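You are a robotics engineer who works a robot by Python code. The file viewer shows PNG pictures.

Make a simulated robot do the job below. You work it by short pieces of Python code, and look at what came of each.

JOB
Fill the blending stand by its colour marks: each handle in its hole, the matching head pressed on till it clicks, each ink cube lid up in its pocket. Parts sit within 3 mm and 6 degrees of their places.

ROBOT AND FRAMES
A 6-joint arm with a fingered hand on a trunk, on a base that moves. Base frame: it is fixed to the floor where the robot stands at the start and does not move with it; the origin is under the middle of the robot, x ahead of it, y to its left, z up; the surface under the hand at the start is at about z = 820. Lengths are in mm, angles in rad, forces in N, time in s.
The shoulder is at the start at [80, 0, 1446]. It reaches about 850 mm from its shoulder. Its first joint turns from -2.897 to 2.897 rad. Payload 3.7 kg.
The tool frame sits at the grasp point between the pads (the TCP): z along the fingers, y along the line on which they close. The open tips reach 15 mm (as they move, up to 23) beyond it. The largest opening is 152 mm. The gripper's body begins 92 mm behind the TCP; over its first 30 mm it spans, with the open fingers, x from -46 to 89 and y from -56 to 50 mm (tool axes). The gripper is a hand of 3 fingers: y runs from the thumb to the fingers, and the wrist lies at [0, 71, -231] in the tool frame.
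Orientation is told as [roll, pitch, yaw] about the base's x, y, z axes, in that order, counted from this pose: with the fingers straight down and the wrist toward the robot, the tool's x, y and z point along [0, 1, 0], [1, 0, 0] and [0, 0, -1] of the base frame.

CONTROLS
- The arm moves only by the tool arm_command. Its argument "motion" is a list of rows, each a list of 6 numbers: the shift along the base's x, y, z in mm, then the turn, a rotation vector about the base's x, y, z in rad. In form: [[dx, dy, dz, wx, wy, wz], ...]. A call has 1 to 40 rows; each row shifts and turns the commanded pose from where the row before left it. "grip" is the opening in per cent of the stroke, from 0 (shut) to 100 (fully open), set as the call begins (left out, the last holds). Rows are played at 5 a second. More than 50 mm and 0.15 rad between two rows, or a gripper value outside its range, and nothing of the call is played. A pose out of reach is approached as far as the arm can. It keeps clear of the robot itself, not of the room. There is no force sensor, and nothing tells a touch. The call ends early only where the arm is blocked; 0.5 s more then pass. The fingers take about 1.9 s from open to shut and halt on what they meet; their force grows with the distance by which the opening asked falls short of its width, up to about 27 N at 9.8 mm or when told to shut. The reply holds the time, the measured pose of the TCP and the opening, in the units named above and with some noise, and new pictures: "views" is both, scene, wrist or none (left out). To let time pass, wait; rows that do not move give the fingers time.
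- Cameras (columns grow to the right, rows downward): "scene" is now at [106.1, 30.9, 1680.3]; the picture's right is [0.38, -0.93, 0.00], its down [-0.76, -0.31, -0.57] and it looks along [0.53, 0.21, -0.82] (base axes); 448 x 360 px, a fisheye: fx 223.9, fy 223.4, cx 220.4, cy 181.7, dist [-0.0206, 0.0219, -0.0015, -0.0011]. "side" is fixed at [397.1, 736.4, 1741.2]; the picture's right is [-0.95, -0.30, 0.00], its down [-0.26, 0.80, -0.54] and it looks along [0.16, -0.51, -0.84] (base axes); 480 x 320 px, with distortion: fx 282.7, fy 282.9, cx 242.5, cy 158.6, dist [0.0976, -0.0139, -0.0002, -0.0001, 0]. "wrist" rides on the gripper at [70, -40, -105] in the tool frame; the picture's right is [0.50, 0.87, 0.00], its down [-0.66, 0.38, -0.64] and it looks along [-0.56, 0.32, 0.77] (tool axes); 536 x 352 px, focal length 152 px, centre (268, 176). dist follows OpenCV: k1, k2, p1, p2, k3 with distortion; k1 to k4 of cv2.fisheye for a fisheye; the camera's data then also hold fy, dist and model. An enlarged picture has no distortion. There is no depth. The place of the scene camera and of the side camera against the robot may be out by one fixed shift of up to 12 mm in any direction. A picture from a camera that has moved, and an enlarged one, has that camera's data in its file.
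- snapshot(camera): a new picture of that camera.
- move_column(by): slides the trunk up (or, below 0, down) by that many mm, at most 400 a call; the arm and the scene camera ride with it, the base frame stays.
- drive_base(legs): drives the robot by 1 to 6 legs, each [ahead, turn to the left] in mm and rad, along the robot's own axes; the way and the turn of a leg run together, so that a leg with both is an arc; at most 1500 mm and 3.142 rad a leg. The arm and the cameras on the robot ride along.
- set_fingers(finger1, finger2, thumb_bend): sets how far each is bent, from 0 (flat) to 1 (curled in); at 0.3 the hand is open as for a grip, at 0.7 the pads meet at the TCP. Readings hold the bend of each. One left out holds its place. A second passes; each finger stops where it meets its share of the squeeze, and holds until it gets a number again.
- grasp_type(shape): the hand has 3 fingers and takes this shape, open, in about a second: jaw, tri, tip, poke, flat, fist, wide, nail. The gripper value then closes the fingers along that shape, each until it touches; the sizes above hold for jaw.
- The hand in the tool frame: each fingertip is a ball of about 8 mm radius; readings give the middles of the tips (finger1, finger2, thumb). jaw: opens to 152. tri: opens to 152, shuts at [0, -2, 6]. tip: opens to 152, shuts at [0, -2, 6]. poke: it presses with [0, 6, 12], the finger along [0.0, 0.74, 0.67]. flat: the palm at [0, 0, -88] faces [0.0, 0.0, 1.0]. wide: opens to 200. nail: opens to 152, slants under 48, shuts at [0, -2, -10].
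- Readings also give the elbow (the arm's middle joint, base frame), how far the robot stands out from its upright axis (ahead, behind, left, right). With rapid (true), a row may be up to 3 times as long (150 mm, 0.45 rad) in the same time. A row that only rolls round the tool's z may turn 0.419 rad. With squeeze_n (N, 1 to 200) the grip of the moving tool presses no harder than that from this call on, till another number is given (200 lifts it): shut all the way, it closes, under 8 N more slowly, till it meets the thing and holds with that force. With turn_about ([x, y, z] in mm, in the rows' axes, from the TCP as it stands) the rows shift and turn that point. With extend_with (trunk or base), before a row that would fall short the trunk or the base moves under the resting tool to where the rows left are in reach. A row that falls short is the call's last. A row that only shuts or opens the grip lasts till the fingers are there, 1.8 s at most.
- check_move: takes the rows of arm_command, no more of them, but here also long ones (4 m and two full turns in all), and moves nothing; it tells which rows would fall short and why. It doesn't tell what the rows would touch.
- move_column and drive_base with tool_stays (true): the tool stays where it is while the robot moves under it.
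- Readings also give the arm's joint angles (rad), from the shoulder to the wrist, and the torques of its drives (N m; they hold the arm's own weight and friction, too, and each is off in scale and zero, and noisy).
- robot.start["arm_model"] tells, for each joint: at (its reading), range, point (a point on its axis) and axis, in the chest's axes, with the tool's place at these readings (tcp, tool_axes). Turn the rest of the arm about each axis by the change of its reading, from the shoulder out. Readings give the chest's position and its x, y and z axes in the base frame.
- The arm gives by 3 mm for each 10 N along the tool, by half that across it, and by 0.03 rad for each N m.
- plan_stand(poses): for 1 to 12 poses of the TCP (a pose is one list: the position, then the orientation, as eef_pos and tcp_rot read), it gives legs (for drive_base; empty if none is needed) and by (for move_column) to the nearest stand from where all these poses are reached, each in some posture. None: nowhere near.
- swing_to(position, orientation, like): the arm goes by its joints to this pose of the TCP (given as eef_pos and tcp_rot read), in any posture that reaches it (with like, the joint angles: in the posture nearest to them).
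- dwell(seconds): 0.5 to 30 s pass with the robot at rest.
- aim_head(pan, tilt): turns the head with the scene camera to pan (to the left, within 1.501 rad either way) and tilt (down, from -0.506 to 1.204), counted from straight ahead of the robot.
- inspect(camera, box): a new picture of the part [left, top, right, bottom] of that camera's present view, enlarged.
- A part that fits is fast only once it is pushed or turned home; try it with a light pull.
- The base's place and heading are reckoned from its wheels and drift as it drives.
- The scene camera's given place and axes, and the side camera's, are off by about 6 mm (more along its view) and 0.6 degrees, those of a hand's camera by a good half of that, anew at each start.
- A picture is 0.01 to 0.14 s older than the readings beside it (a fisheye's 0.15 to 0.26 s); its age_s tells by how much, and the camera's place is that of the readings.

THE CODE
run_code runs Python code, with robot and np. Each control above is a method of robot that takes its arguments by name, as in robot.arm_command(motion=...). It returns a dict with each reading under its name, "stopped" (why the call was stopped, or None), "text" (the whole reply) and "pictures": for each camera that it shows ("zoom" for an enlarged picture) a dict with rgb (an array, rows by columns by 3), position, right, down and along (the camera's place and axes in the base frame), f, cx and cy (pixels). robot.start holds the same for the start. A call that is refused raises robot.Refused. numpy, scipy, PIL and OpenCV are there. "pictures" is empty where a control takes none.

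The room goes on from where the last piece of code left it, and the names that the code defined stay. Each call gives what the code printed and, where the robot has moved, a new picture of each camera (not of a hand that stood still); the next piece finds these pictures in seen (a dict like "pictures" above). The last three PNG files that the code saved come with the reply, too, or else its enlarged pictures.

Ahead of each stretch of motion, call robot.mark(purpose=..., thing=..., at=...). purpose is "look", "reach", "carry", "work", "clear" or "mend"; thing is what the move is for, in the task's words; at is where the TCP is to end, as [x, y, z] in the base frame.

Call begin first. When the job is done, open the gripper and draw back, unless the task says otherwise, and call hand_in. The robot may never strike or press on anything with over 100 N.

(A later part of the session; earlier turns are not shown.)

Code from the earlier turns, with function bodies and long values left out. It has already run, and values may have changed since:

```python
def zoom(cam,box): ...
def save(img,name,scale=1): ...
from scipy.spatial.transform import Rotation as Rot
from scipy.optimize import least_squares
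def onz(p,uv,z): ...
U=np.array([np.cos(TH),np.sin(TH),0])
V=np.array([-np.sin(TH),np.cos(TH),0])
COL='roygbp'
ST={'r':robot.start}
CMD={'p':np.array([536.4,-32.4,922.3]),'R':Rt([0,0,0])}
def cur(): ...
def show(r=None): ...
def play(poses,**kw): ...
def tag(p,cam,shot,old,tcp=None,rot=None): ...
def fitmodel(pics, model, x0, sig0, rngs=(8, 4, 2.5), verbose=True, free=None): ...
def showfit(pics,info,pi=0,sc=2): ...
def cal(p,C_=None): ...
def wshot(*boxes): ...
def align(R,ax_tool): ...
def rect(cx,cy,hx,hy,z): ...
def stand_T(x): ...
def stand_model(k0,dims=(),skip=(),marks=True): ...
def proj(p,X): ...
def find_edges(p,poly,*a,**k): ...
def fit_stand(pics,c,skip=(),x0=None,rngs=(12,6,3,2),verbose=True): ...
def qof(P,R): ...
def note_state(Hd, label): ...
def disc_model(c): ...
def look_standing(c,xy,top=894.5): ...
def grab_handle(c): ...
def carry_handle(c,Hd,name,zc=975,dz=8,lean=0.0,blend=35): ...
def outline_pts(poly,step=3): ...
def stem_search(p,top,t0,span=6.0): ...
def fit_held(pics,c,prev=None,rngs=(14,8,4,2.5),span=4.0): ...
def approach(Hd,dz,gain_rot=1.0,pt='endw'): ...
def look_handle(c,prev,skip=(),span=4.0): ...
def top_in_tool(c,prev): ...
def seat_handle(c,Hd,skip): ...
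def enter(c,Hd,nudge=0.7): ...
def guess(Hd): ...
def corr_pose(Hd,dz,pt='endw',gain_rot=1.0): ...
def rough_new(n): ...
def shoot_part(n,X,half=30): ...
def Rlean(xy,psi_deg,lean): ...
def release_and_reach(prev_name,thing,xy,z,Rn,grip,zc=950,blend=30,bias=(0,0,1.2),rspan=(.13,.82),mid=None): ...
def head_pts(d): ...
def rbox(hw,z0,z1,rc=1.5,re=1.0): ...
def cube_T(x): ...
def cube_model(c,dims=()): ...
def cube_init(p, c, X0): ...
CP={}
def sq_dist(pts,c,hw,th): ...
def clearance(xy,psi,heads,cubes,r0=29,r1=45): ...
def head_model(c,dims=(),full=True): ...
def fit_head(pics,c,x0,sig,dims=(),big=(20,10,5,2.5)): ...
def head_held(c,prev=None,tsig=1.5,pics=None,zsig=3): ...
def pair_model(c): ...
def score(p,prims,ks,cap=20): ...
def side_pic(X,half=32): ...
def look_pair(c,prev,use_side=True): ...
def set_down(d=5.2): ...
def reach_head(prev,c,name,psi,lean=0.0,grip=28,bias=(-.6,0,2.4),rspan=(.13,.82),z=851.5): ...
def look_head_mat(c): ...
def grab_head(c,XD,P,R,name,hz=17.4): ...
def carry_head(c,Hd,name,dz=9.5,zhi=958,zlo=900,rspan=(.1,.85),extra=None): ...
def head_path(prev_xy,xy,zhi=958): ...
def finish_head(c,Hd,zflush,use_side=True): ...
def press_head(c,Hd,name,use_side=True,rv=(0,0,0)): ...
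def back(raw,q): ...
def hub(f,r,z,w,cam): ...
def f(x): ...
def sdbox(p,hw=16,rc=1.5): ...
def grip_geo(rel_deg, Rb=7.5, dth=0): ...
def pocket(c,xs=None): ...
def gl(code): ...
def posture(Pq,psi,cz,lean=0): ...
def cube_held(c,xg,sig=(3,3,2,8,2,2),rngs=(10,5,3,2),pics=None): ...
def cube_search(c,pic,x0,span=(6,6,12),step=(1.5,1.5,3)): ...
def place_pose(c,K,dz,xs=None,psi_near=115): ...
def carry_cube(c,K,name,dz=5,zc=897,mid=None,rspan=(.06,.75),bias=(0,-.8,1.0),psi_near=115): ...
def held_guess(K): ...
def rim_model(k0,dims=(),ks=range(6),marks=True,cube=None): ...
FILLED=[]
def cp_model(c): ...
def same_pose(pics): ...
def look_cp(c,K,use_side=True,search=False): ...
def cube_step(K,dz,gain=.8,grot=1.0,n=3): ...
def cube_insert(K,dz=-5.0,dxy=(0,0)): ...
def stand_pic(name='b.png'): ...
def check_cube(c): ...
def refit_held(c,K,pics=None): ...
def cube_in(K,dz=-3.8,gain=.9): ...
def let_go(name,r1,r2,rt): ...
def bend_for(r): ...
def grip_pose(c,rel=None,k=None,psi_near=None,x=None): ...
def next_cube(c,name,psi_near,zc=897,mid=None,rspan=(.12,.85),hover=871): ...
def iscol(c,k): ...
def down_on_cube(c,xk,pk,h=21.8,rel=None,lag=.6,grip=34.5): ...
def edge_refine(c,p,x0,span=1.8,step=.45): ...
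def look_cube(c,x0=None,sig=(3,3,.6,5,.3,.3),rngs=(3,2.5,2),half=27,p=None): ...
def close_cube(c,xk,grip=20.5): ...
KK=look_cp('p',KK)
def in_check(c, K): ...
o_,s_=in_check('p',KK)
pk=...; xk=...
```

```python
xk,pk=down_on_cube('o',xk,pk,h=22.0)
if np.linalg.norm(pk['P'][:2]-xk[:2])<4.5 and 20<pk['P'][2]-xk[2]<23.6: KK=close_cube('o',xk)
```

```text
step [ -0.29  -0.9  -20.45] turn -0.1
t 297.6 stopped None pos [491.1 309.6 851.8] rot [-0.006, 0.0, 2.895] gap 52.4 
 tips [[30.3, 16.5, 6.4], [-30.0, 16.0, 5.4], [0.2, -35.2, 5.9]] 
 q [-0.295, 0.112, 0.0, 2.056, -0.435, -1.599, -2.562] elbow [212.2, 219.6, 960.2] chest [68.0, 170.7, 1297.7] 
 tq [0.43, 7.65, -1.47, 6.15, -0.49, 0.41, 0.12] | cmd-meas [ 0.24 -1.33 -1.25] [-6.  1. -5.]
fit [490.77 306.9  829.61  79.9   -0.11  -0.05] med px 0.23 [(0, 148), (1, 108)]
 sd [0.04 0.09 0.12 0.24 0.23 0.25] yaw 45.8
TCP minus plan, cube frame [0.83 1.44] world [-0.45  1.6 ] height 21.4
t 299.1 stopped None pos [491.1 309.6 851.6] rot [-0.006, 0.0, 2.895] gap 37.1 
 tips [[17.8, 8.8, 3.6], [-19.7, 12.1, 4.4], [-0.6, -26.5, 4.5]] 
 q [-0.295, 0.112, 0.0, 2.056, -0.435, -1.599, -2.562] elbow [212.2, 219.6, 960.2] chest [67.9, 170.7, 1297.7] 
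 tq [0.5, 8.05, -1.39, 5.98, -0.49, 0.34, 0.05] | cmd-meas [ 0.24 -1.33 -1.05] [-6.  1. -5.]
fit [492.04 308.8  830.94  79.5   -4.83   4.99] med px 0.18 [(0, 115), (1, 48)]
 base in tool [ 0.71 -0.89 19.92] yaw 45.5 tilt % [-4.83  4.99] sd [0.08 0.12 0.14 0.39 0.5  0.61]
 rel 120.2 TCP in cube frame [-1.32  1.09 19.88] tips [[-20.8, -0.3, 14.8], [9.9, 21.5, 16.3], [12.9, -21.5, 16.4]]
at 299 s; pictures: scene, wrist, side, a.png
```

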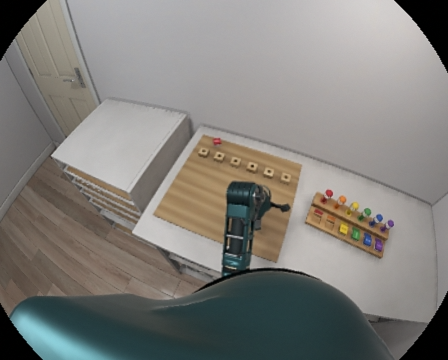

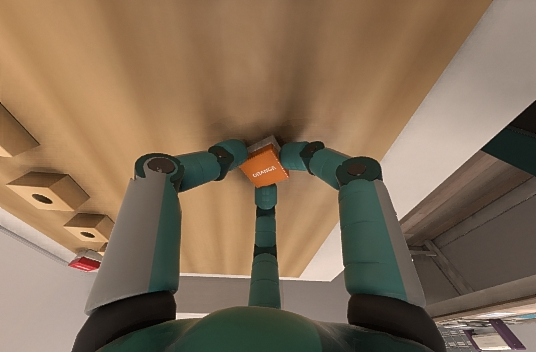

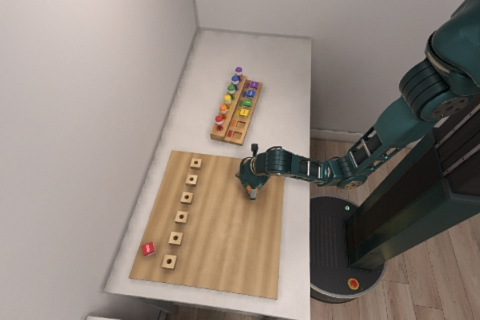

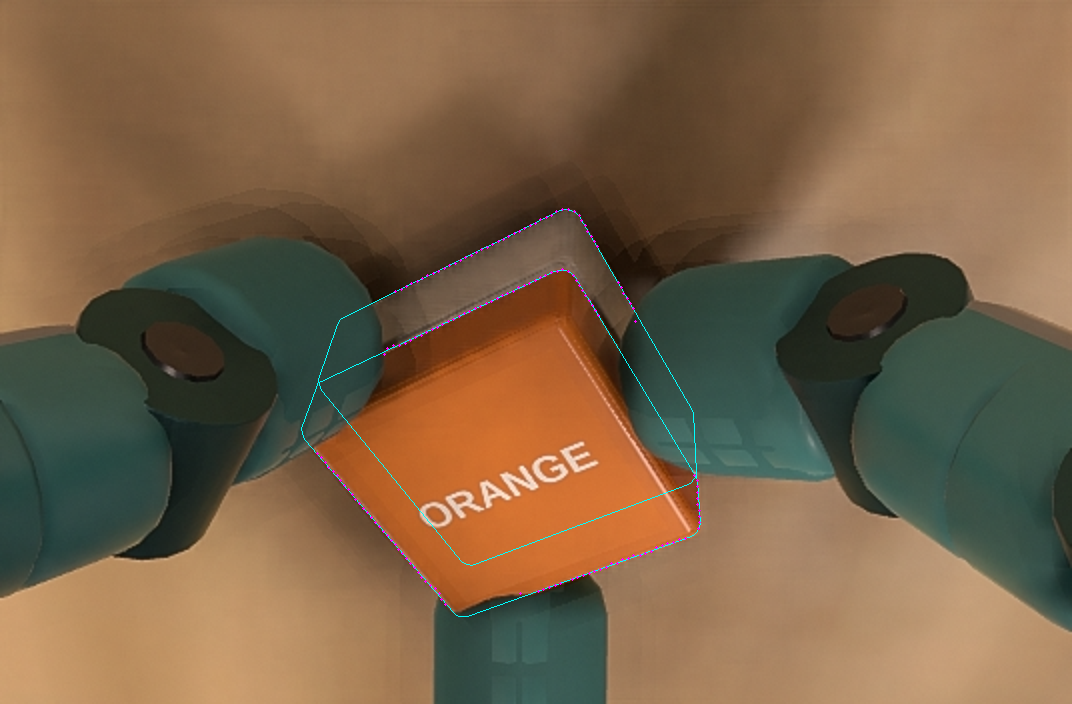

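```python
def relaxed(K,f=.35):
    K2=dict(K); Q=Rot.from_rotvec(np.r_[-K['x'][4:6]/100*f,0]).as_matrix(); K2['Rc']=K['R'].T@Q@K['R']@K['Rc']; return K2
if carry_cube('o',relaxed(KK),'orange ink cube',dz=4.5,bias=(0.5,-1.4,0),psi_near=123,rspan=(.05,.8),zc=892):
    KK=refit_held('o',KK); KK=look_cp('o',KK)
```

```text
to [622.34  43.21 863.91] psi 122.8 tool z [ 0.05  0.   -1.  ]
rows 16 ik err 0.0 elbow min 1.57 q6 min -1.73 q7 -2.65 elbow z 963
rows 16 ik err 0.0 elbow min 1.57 q6 min -1.73 q7 -2.65 elbow z 963
t 302.8 stopped None pos [621.6  44.2 862.5] rot [-0.044, 0.024, 2.142] gap 35.9 
 tips [[17.4, 10.9, 5.6], [-19.7, 12.1, 4.4], [-0.3, -24.7, 4.8]] 
 q [0.37, 0.461, 0.0, 1.567, -0.475, -1.47, -2.405] elbow [326.8, 150.0, 1008.5] chest [68.1, 170.6, 1297.7] 
 tq [0.19, 12.88, -1.48, 6.23, -0.61, 0.42, 0.13] | cmd-meas [ 0.74 -0.99  1.41] [1. 0. 2.]
fit [626.5   42.43 842.76   5.15  -0.3    2.94] med px 0.24 [(0, 87), (1, 54)]
 base in tool [-2.64 -2.83 20.26] yaw 3.0 tilt % [-0.3   2.94] sd [0.15 0.13 0.21 0.59 0.59 0.86]
 rel 119.7 TCP in cube frame [-5.3   1.05 19.91] tips [[-25.3, 1.9, 12.7], [6.1, 21.4, 16.5], [7.6, -20.2, 16.0]]
fit [626.5   42.45 842.75   5.19  -0.17   2.93] med px 0.25 [(0, 89), (1, 55)]
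 base in tool [-2.65 -2.81 20.27] yaw 3.0 tilt % [-0.17  2.93] sd [0.16 0.13 0.21 0.59 0.59 0.89]
 stand [692.92  45.51 858.56   4.31   0.17  -0.01] med 0.12 n 148
 wrist only off [ 4.22 -0.06  4.29] | joint off [5.48 0.42 3.5 ] dyaw -0.12 tilt [-0.52 -0.41] stand [692.35  45.63 859.04   4.66   0.2   -0.54] side shift [ 1.09 -1.05] med 0.25
at 303 s; pictures: scene, wrist, side, a.png, b.png, c.png
```

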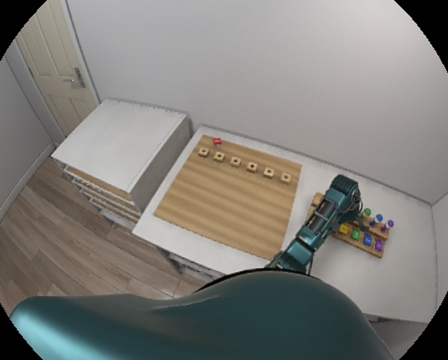

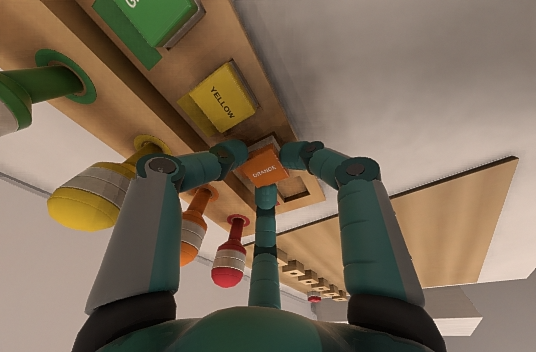

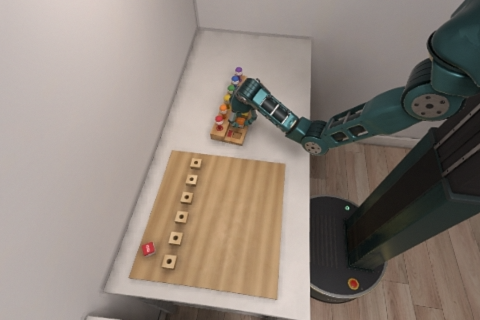

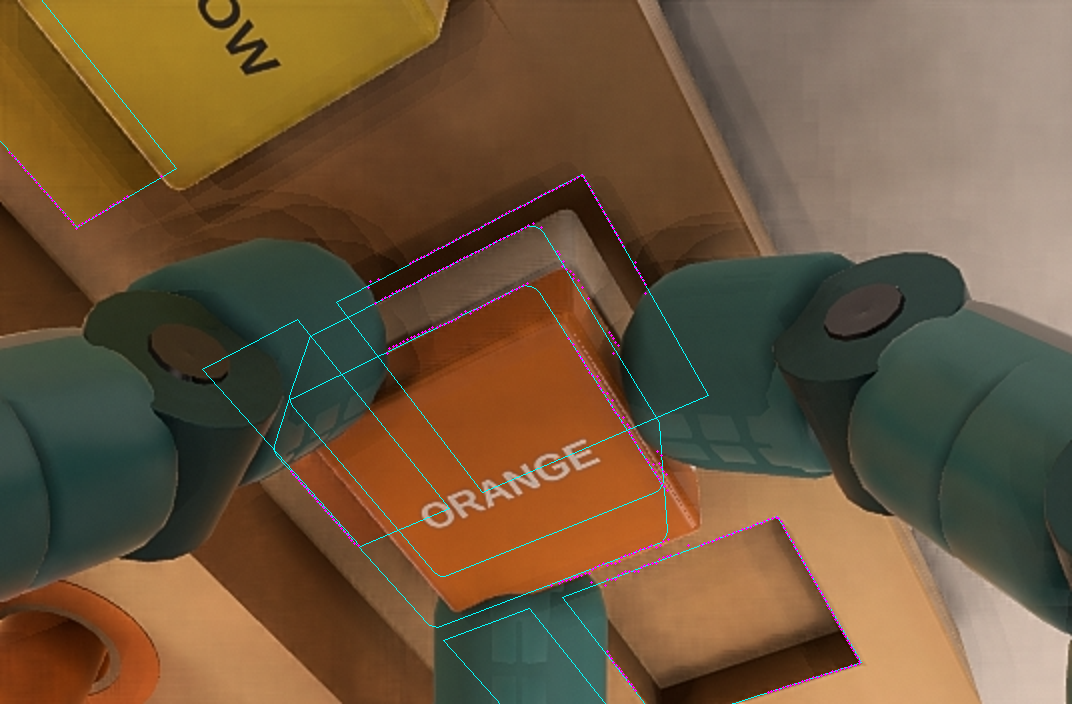

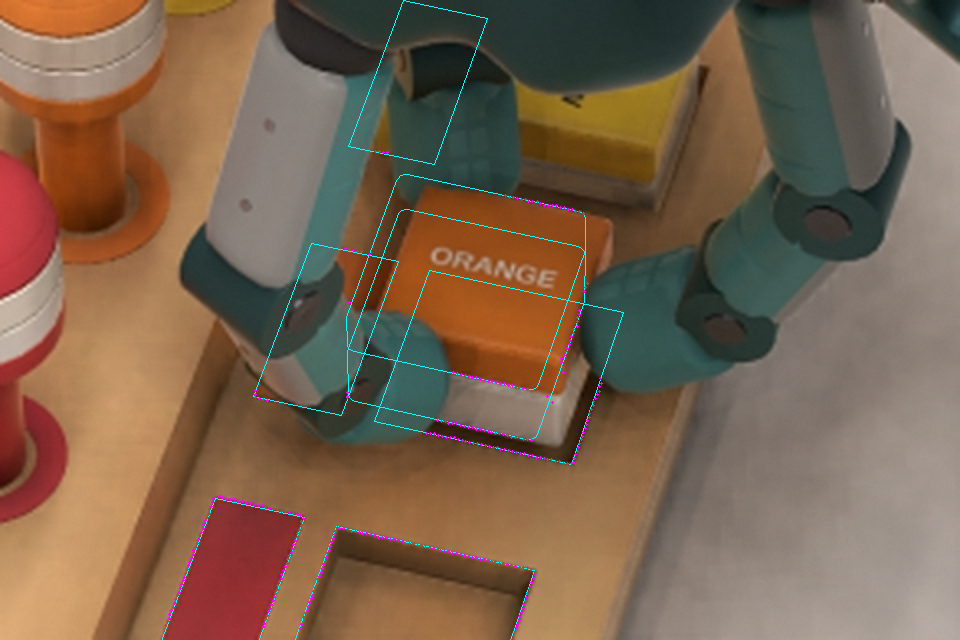

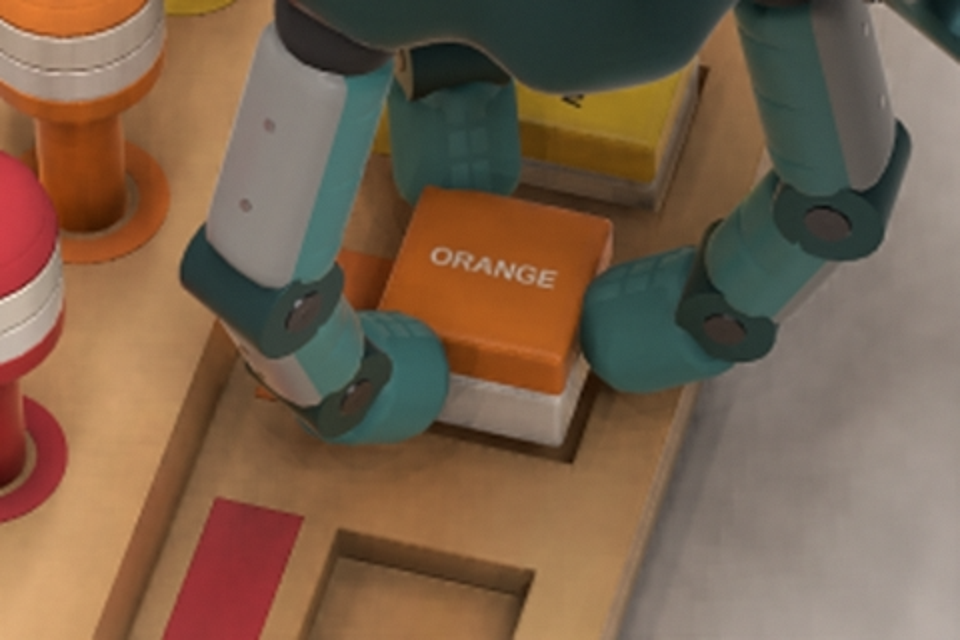

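```python
P_,R_=cur(); K0={'base':np.array([0.75,-.85,19.9]),'Rc':R_.T@Rot.from_rotvec([0,0,.045]).as_matrix()}
KK=look_cp('o',K0)
```

```text
fit [623.08  42.43 842.37   3.85  -0.25   0.29] med px 0.22 [(0, 83), (1, 43)]
 base in tool [ 0.24 -0.97 20.48] yaw 2.2 tilt % [-0.25  0.29] sd [0.13 0.14 0.24 0.56 0.56 0.86]
 stand [692.92  45.52 858.56   4.28   0.14  -0.  ] med 0.15 n 148
 wrist only off [ 0.8  -0.09  3.91] | joint off [1.31 0.23 3.43] dyaw -0.48 tilt [-0.19  0.16] stand [692.33  45.58 859.21   4.57   0.25  -0.81] side shift [ 0.92 -1.06] med 0.29
at 303 s; pictures: a.png, b.png, c.png
```

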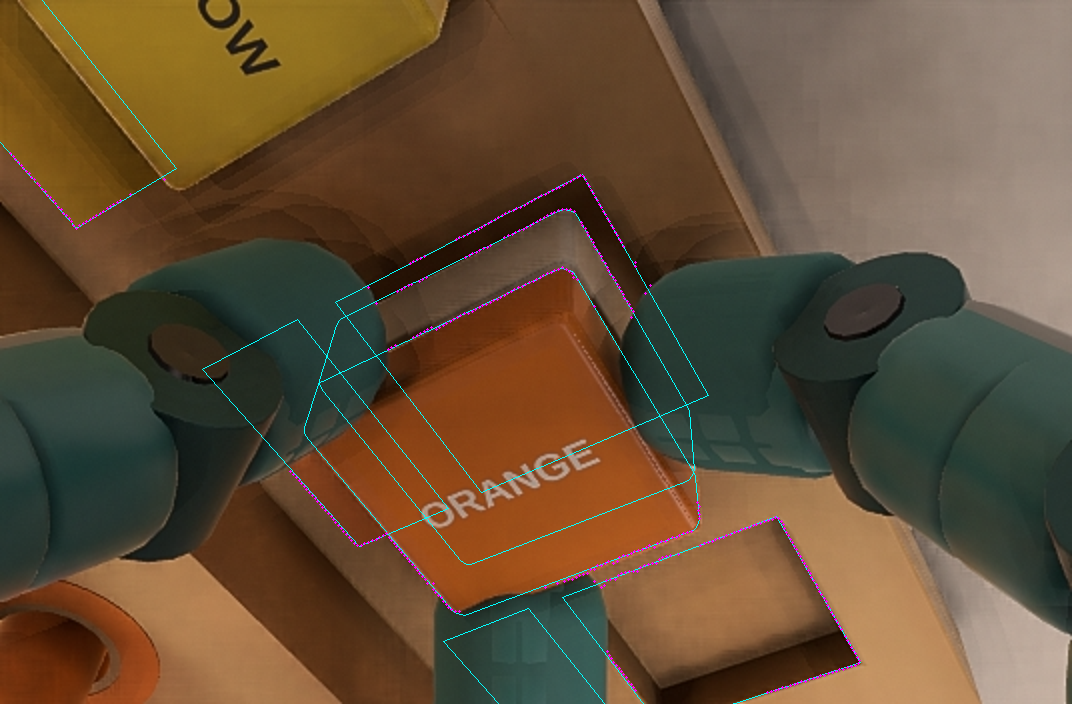

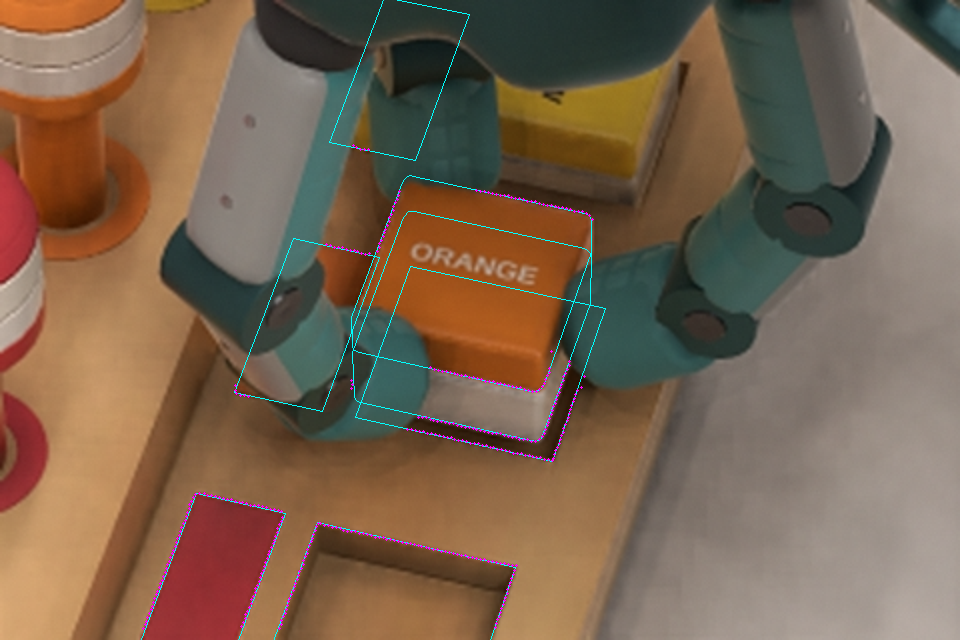

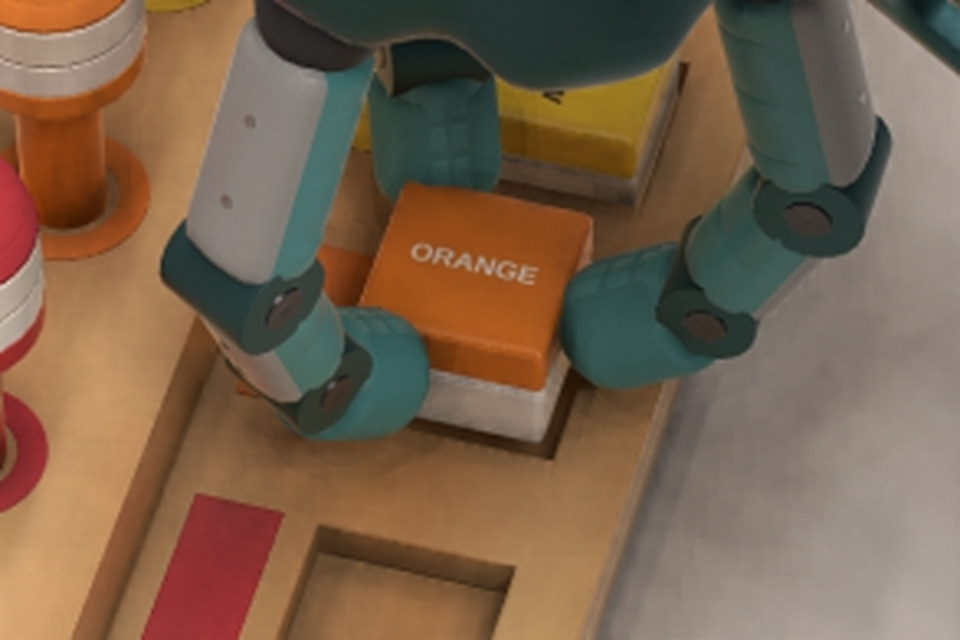

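```python
cube_step(KK,1.2,gain=.9,grot=.8,n=2); KK=look_cp('o',KK)
```

```text
t 303.7 stopped None pos [622.   44.4 861.4] rot [-0.046, 0.024, 2.15] gap 36.2 
 tips [[17.4, 10.9, 5.6], [-19.7, 12.1, 4.4], [-0.3, -24.7, 4.8]] 
 q [0.37, 0.454, 0.0, 1.571, -0.469, -1.464, -2.412] elbow [324.6, 149.0, 1005.3] chest [67.9, 170.6, 1297.7] 
 tq [0.44, 12.83, -1.46, 6.33, -0.53, 0.31, 0.07] | cmd-meas [-0.87 -1.44  0.28] [1. 1. 1.]
fit [622.66  43.53 841.25   5.16  -1.32  -0.06] med px 0.23 [(0, 86), (1, 49)]
 base in tool [ 0.5  -1.19 20.24] yaw 3.0 tilt % [-1.32 -0.06] sd [0.11 0.15 0.21 0.48 0.56 0.69]
 stand [694.03  46.06 859.81   4.19   0.18   0.04] med 0.14 n 150
 wrist only off [-0.73  0.39  1.52] | joint off [-0.17  0.73  1.03] dyaw 0.01 tilt [-1.24 -0.3 ] stand [693.48  46.1  860.4    4.52   0.34  -0.78] side shift [-0.32 -1.72] med 0.31
at 304 s; pictures: scene, wrist, side, a.png, b.png, c.png
```

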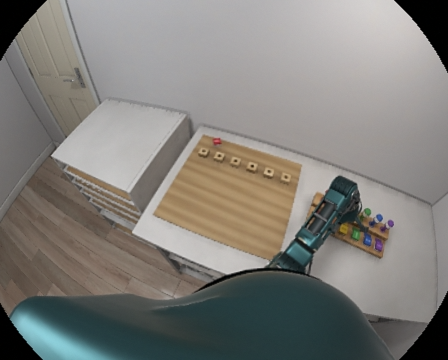

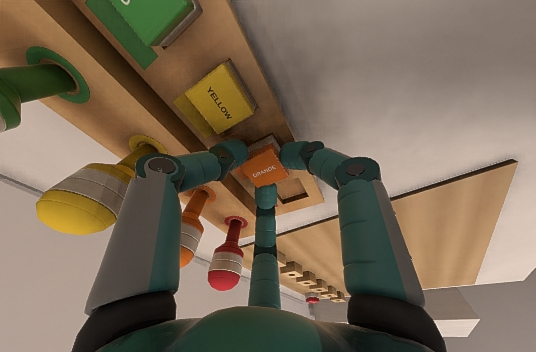

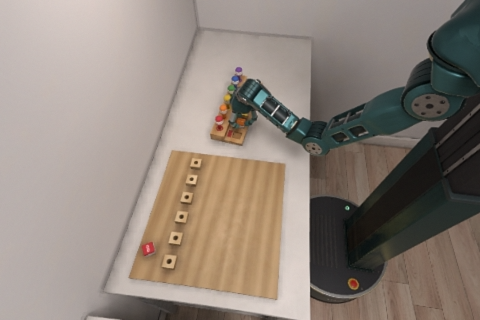

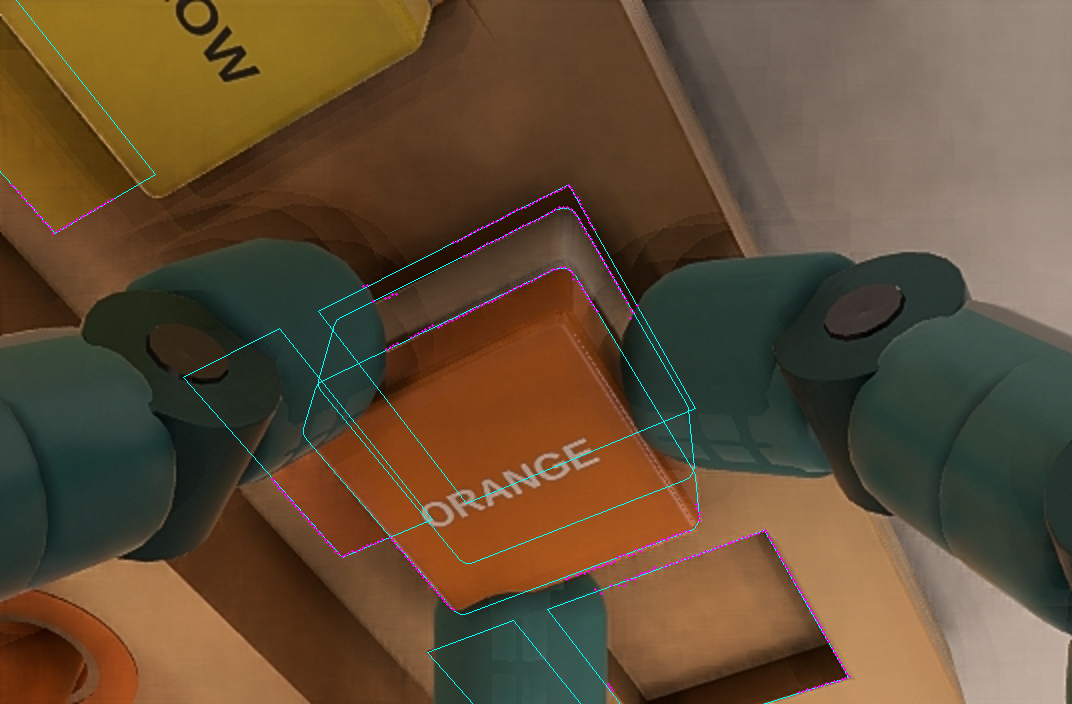

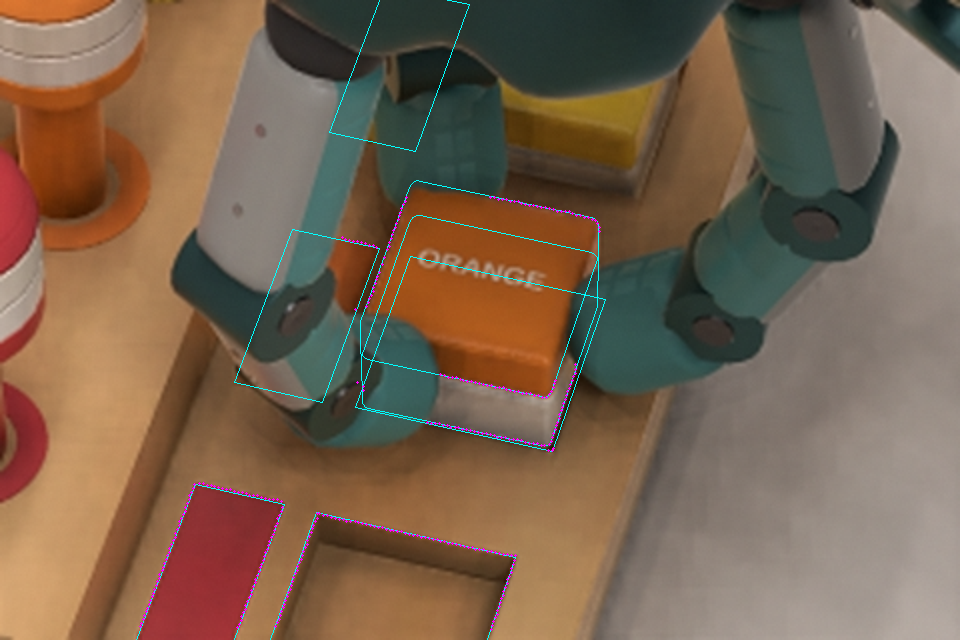

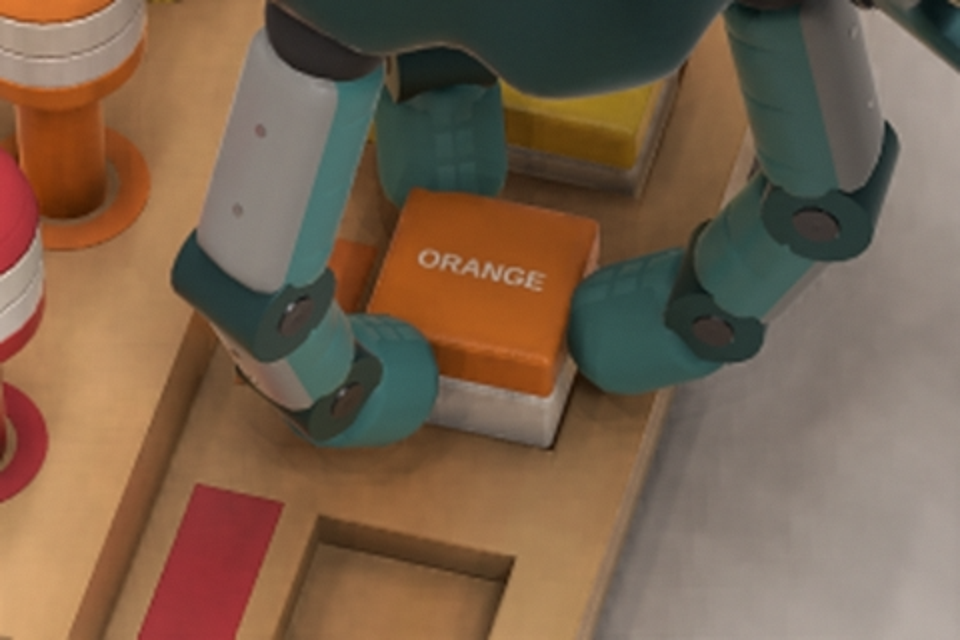

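```python
cube_in(KK,dz=-4.2,gain=.9); o_,s_=in_check('o',KK)
```

```text
t 305.0 stopped None pos [622.1  43.8 855.6] rot [-0.043, 0.022, 2.149] gap 35.9 
 tips [[19.0, 11.3, 5.1], [-19.7, 12.1, 4.4], [-0.3, -24.7, 4.8]] 
 q [0.372, 0.452, 0.0, 1.553, -0.469, -1.447, -2.405] elbow [324.1, 149.5, 1006.4] chest [68.1, 170.6, 1297.7] 
 tq [0.45, 12.5, -1.34, 6.28, -0.53, 0.36, 0.08] | cmd-meas [-0.81 -1.5   0.85] [ 1. -3.  2.]
shift in hand [-0.13  0.03  0.41  0.3   0.57  0.27] off [ 0.14 -0.75 -3.84] by the arm [-0.01  0.14 -4.58] stand [693.38  46.77 859.47   4.13]
at 305 s; pictures: scene, wrist, side, a.png, b.png
```

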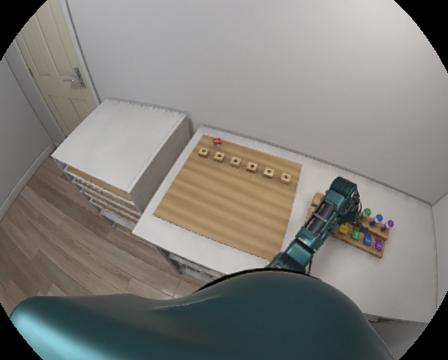

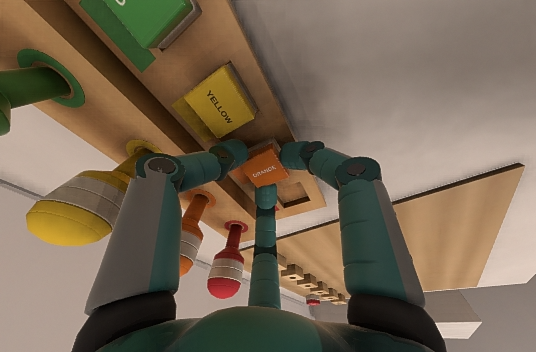

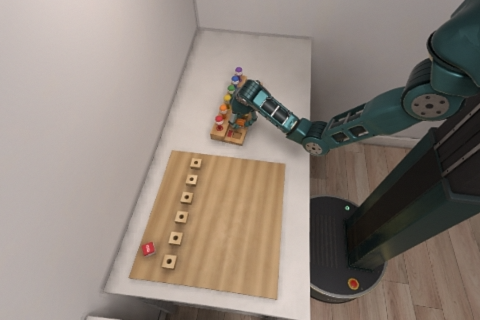

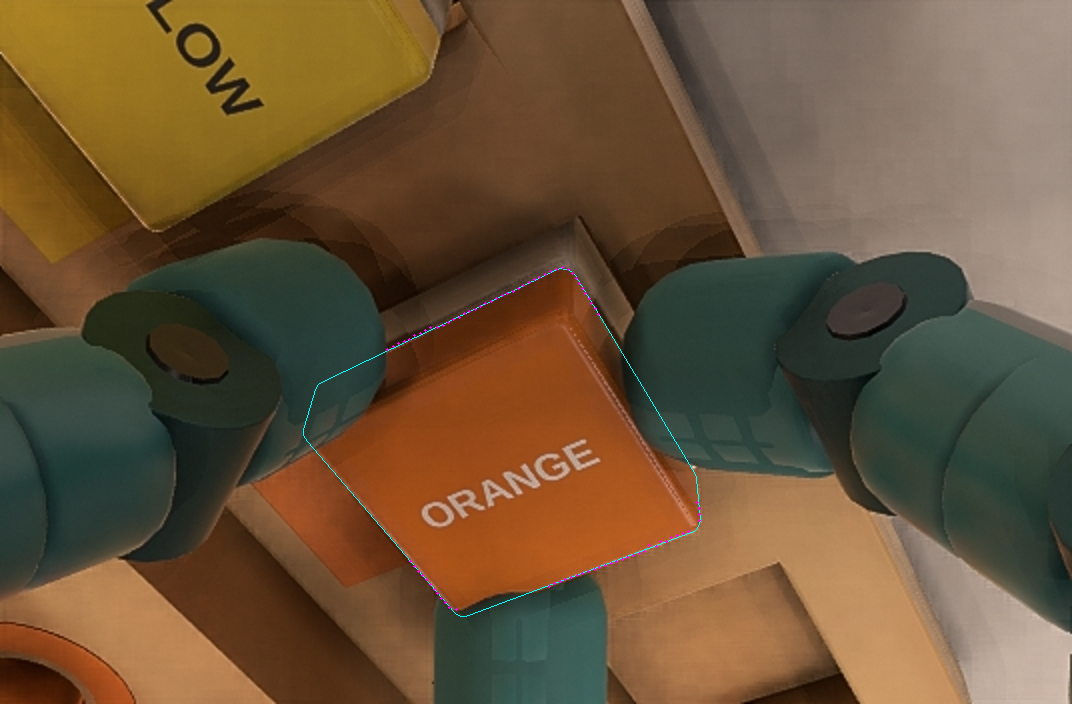

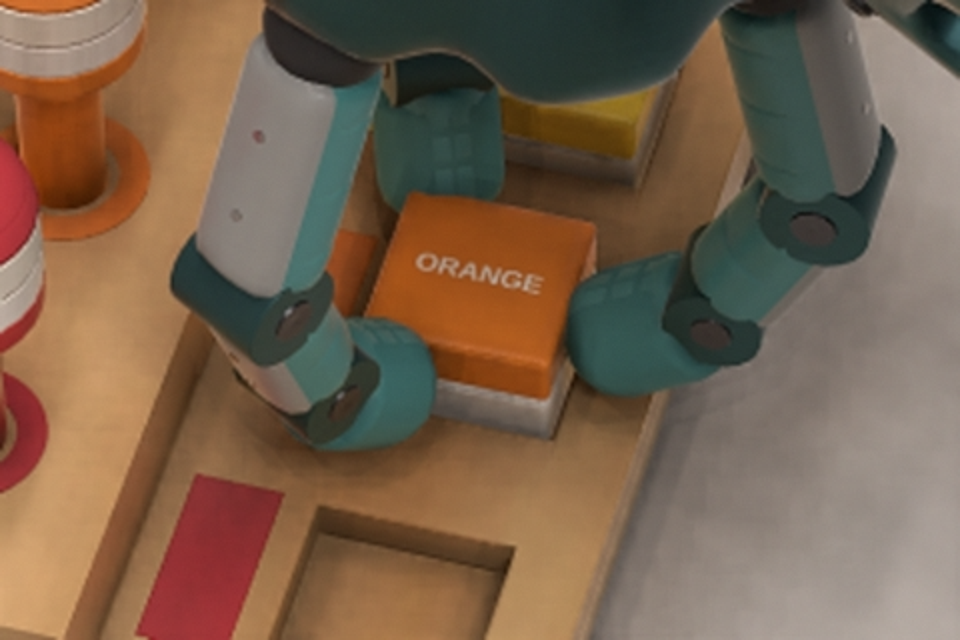

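```python
let_go('orange ink cube',30,31,30.5); check_cube('o'); save(wshot([222,108,314,200])[0],'a.png',2); FILLED.append('o')
print(ST['r']['stands out'],ST['r']['robot x, y, heading'])
save(zoom('side',[270,150,440,320]),'c.png',2)
```

```text
t 306.0 stopped None pos [622.1  43.9 855.8] rot [-0.045, 0.023, 2.149] gap 37.3 
 tips [[24.4, 14.2, 5.9], [-27.3, 16.2, 6.2], [-0.4, -31.5, 6.1]] 
 q [0.372, 0.452, 0.0, 1.555, -0.469, -1.447, -2.405] elbow [324.1, 149.5, 1006.4] chest [68.0, 170.6, 1297.7] 
 tq [0.5, 12.82, -1.48, 6.25, -0.54, 0.31, 0.04] | cmd-meas [-0.81 -1.6   0.65] [ 1. -1.  2.]
[0.59, 0.58, 0.58] [28.23 31.74 31.5 ]
[571.0, 268.0, 304.0, 313.0] [69.6, 173.1, 0.175]
at 306 s; pictures: scene, wrist, side, b.png, a.png, c.png
```

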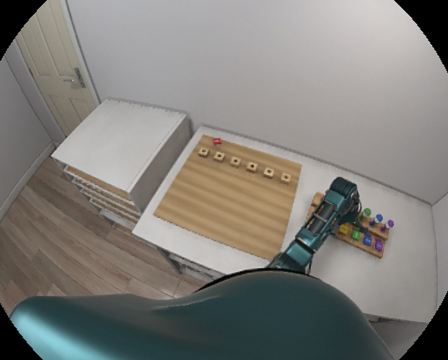

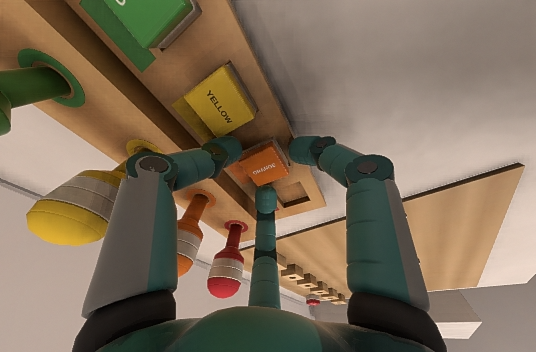

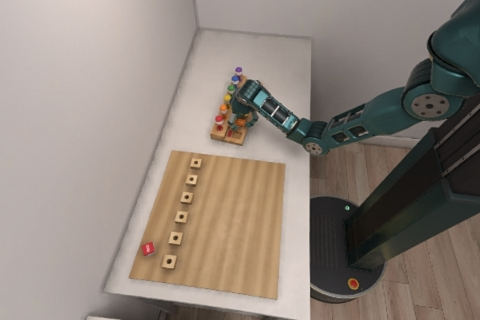

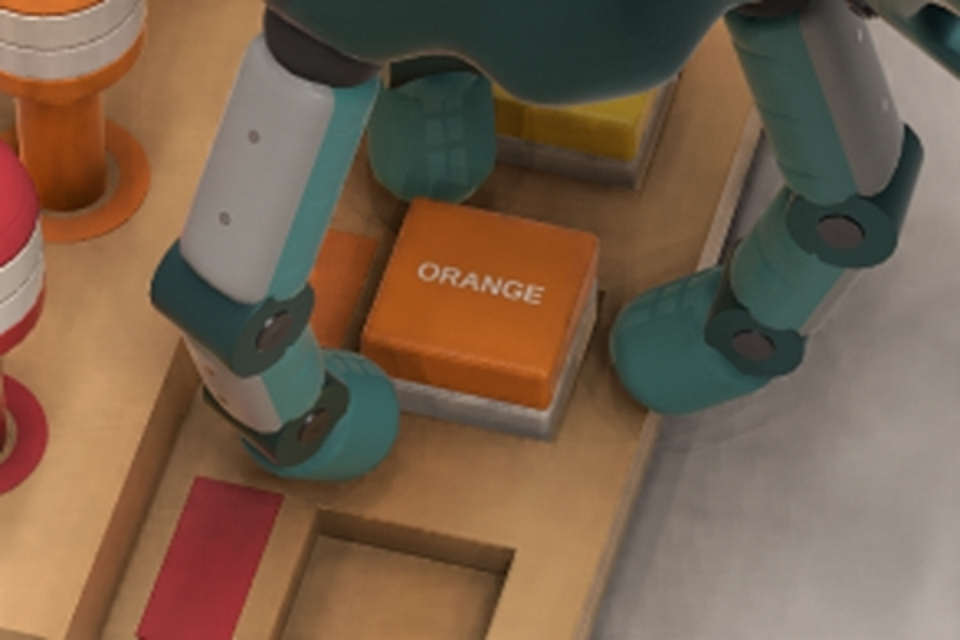

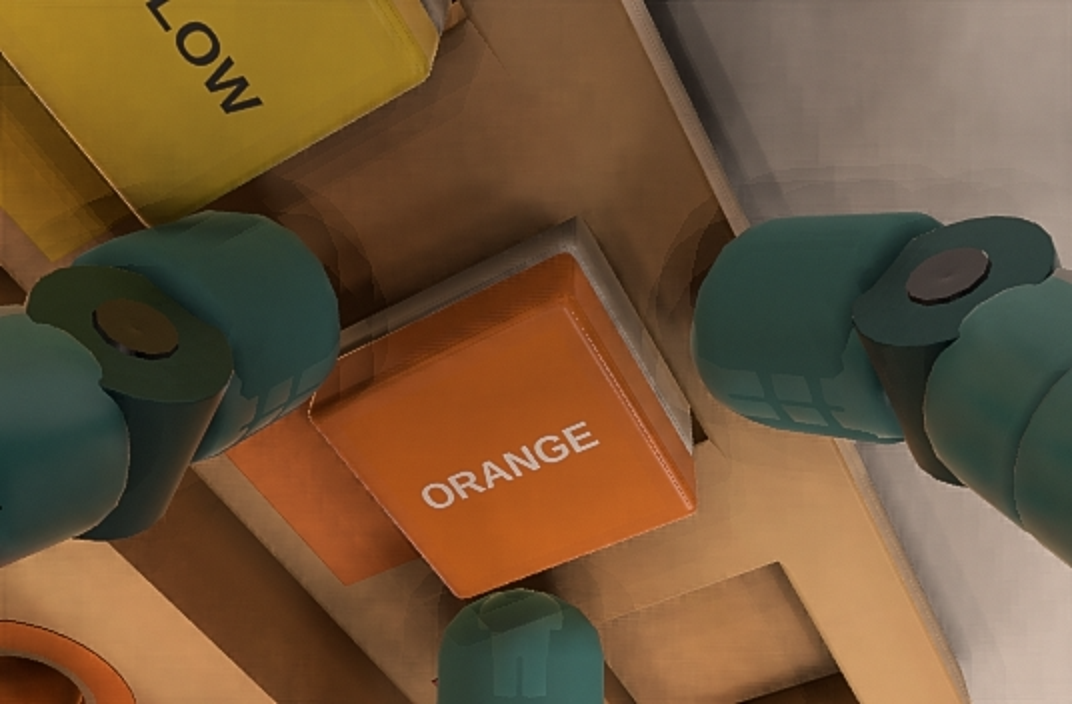

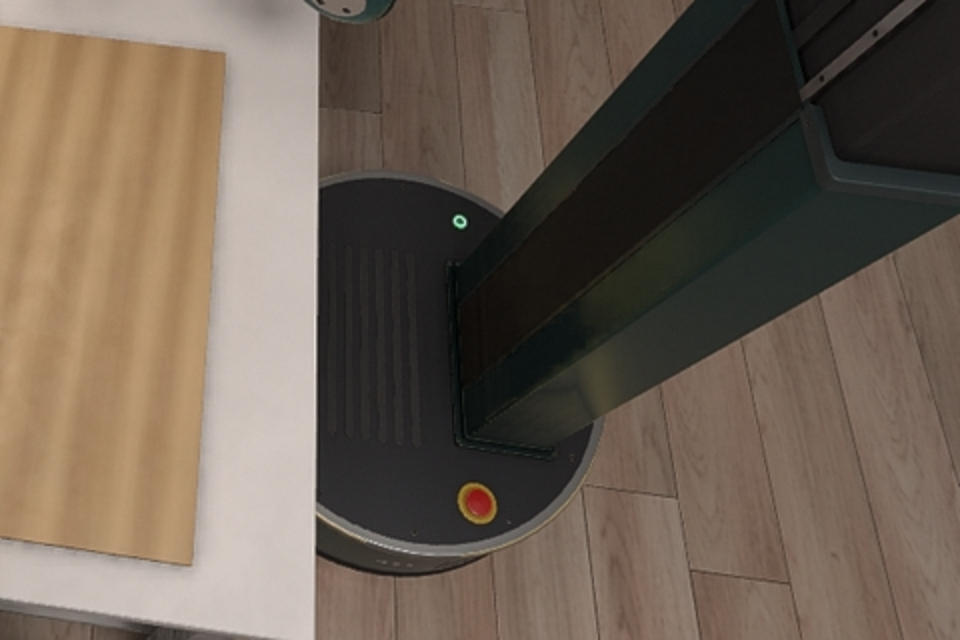

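```python
Zb=cal(tag(zoom('side',[270,150,440,320]),'side','side',False))
rim=np.array([(320,180),(345,174),(380,173),(420,179),(460,193),(495,211),(603,425),(597,460),(578,495),(545,526),(500,547),(450,557),(400,553),(355,537),(320,513)])/2
for zb in (150,200,250,300,350):
    X_=np.array([onz(Zb,uv,zb) for uv in rim])[:,:2]
    s_=least_squares(lambda x:np.linalg.norm(X_-x[:2],axis=1)-x[2],[70,173,260]); print(zb,s_.x.round(1),np.abs(s_.fun).max().round(1))
Zs=cal(tag(zoom('scene',[30,90,240,300]),'scene','scene',False)); save(Zs,'a.png',2)
Zt=cal(tag(zoom('scene',[110,190,230,310]),'scene','scene',False)); save(Zt,'b.png',2)
Zu=cal(tag(zoom('side',[60,240,330,320]),'side','side',False)); save(Zu,'c.png',2)
```

```text
150 [ 50.4 139.  277.4] 4.5
200 [ 61.2 158.1 268.6] 4.4
250 [ 72.  177.1 259.9] 4.2
300 [ 82.9 196.2 251.1] 4.1
350 [ 93.7 215.2 242.4] 4.0
at 306 s; pictures: a.png, b.png, c.png
```

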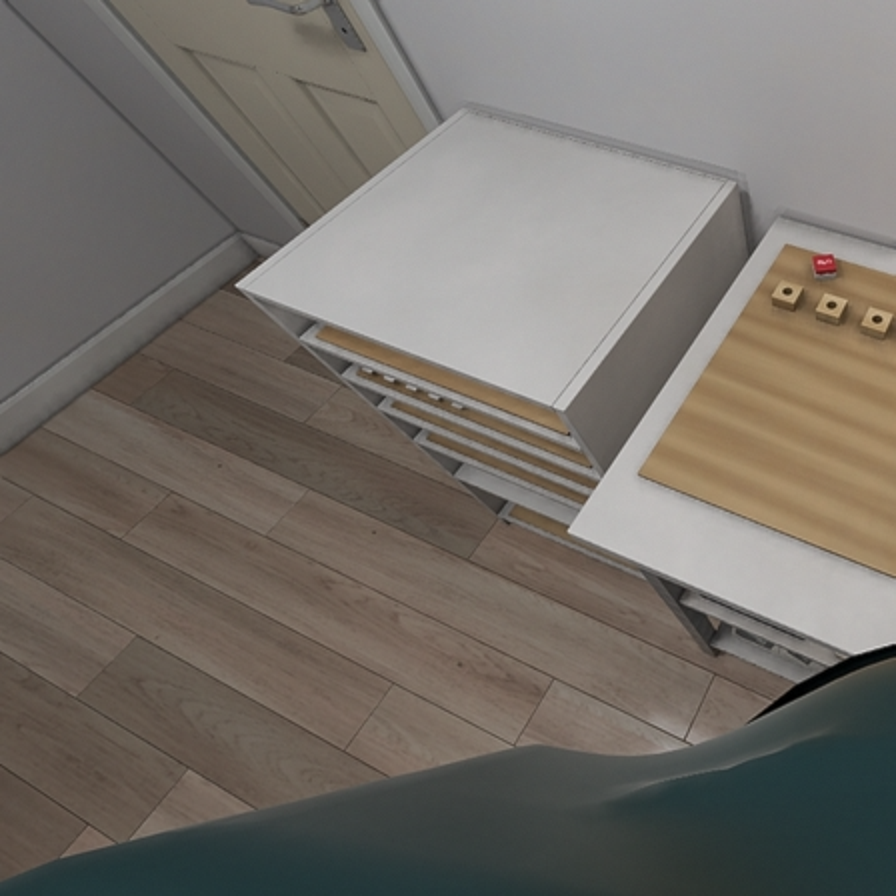

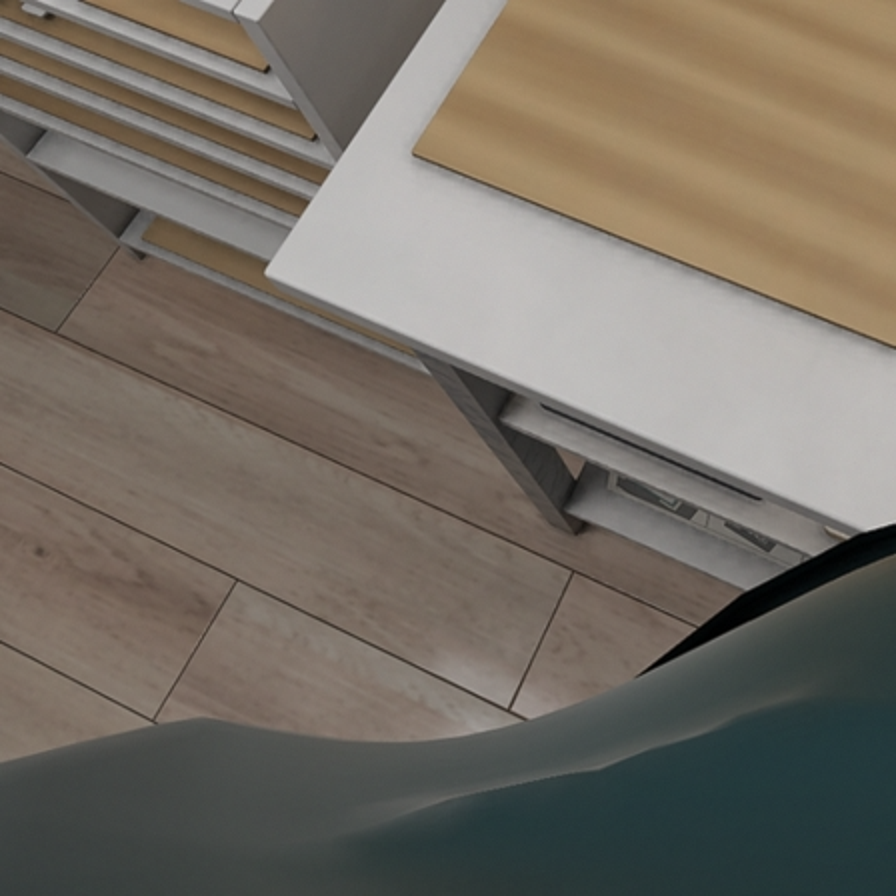

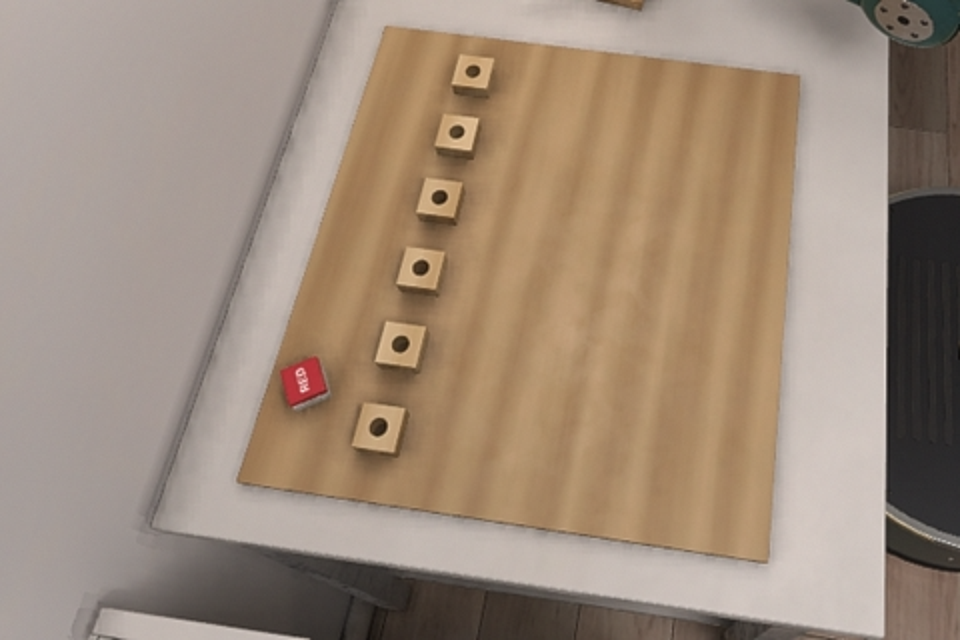

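```python
uvf=lambda X:(np.round(X@U),np.round(X@V),np.round(X[2]))
print('table corner',uvf(onz(Zt,np.array([268,273])/2,825)),'edge',uvf(onz(Zt,np.array([860,528])/2,825)))
print('side: edge',uvf(onz(Zu,np.array([886,50])/2,825)),uvf(onz(Zu,np.array([885,600])/2,825)))
print('leg foot',uvf(onz(Zt,np.array([577,533])/2,0)),uvf(onz(Zt,np.array([560,526])/2,0)))
print('cabinet foot',uvf(onz(Zt,np.array([140,260])/2,0)),'top',uvf(onz(Zs,np.array([565,410])/2,890)),uvf(onz(Zs,np.array([238,288])/2,890)))
print('left wall foot',uvf(onz(Zs,np.array([0,452])/2,0)),uvf(onz(Zs,np.array([255,250])/2,0)))
for z_ in (60,80,100): print('low shelf',z_,uvf(onz(Zt,np.array([565,512])/2,z_)),uvf(onz(Zt,np.array([742,590])/2,z_)))
print('base',uvf(np.array([69.6,173.1,0])),'red',uvf(np.r_[CP['r'][:2],0]))
Pr=np.r_[grip_pose('r',psi_near=162)[0],850]; Pp=np.r_[pocket('r')[:2],856]
print(robot.plan_stand(poses=[[*Pr,0,0,np.radians(161.8)],[*Pr[:2],900,0,0,np.radians(161.8)],[*Pp,-.04,.02,np.radians(122.6)]])['text'])
```

```text
table corner (np.float64(320.0), np.float64(559.0), np.float64(825.0)) edge (np.float64(320.0), np.float64(210.0), np.float64(825.0))
side: edge (np.float64(342.0), np.float64(43.0), np.float64(825.0)) (np.float64(340.0), np.float64(558.0), np.float64(825.0))
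leg foot (np.float64(346.0), np.float64(516.0), np.float64(0.0)) (np.float64(345.0), np.float64(536.0), np.float64(0.0))
cabinet foot (np.float64(420.0), np.float64(1146.0), np.float64(0.0)) top (np.float64(430.0), np.float64(616.0), np.float64(890.0)) (np.float64(424.0), np.float64(1129.0), np.float64(890.0))
left wall foot (np.float64(78.0), np.float64(2527.0), np.float64(0.0)) (np.float64(887.0), np.float64(2535.0), np.float64(0.0))
low shelf 60 (np.float64(353.0), np.float64(524.0), np.float64(60.0)) (np.float64(355.0), np.float64(323.0), np.float64(60.0))
low shelf 80 (np.float64(351.0), np.float64(520.0), np.float64(80.0)) (np.float64(352.0), np.float64(321.0), np.float64(80.0))
low shelf 100 (np.float64(349.0), np.float64(515.0), np.float64(100.0)) (np.float64(350.0), np.float64(319.0), np.float64(100.0))
base (np.float64(99.0), np.float64(158.0), np.float64(0.0)) red (np.float64(832.0), np.float64(461.0), np.float64(0.0))
legs: None
by: None
at 306 s; pictures: scene, wrist, side
```

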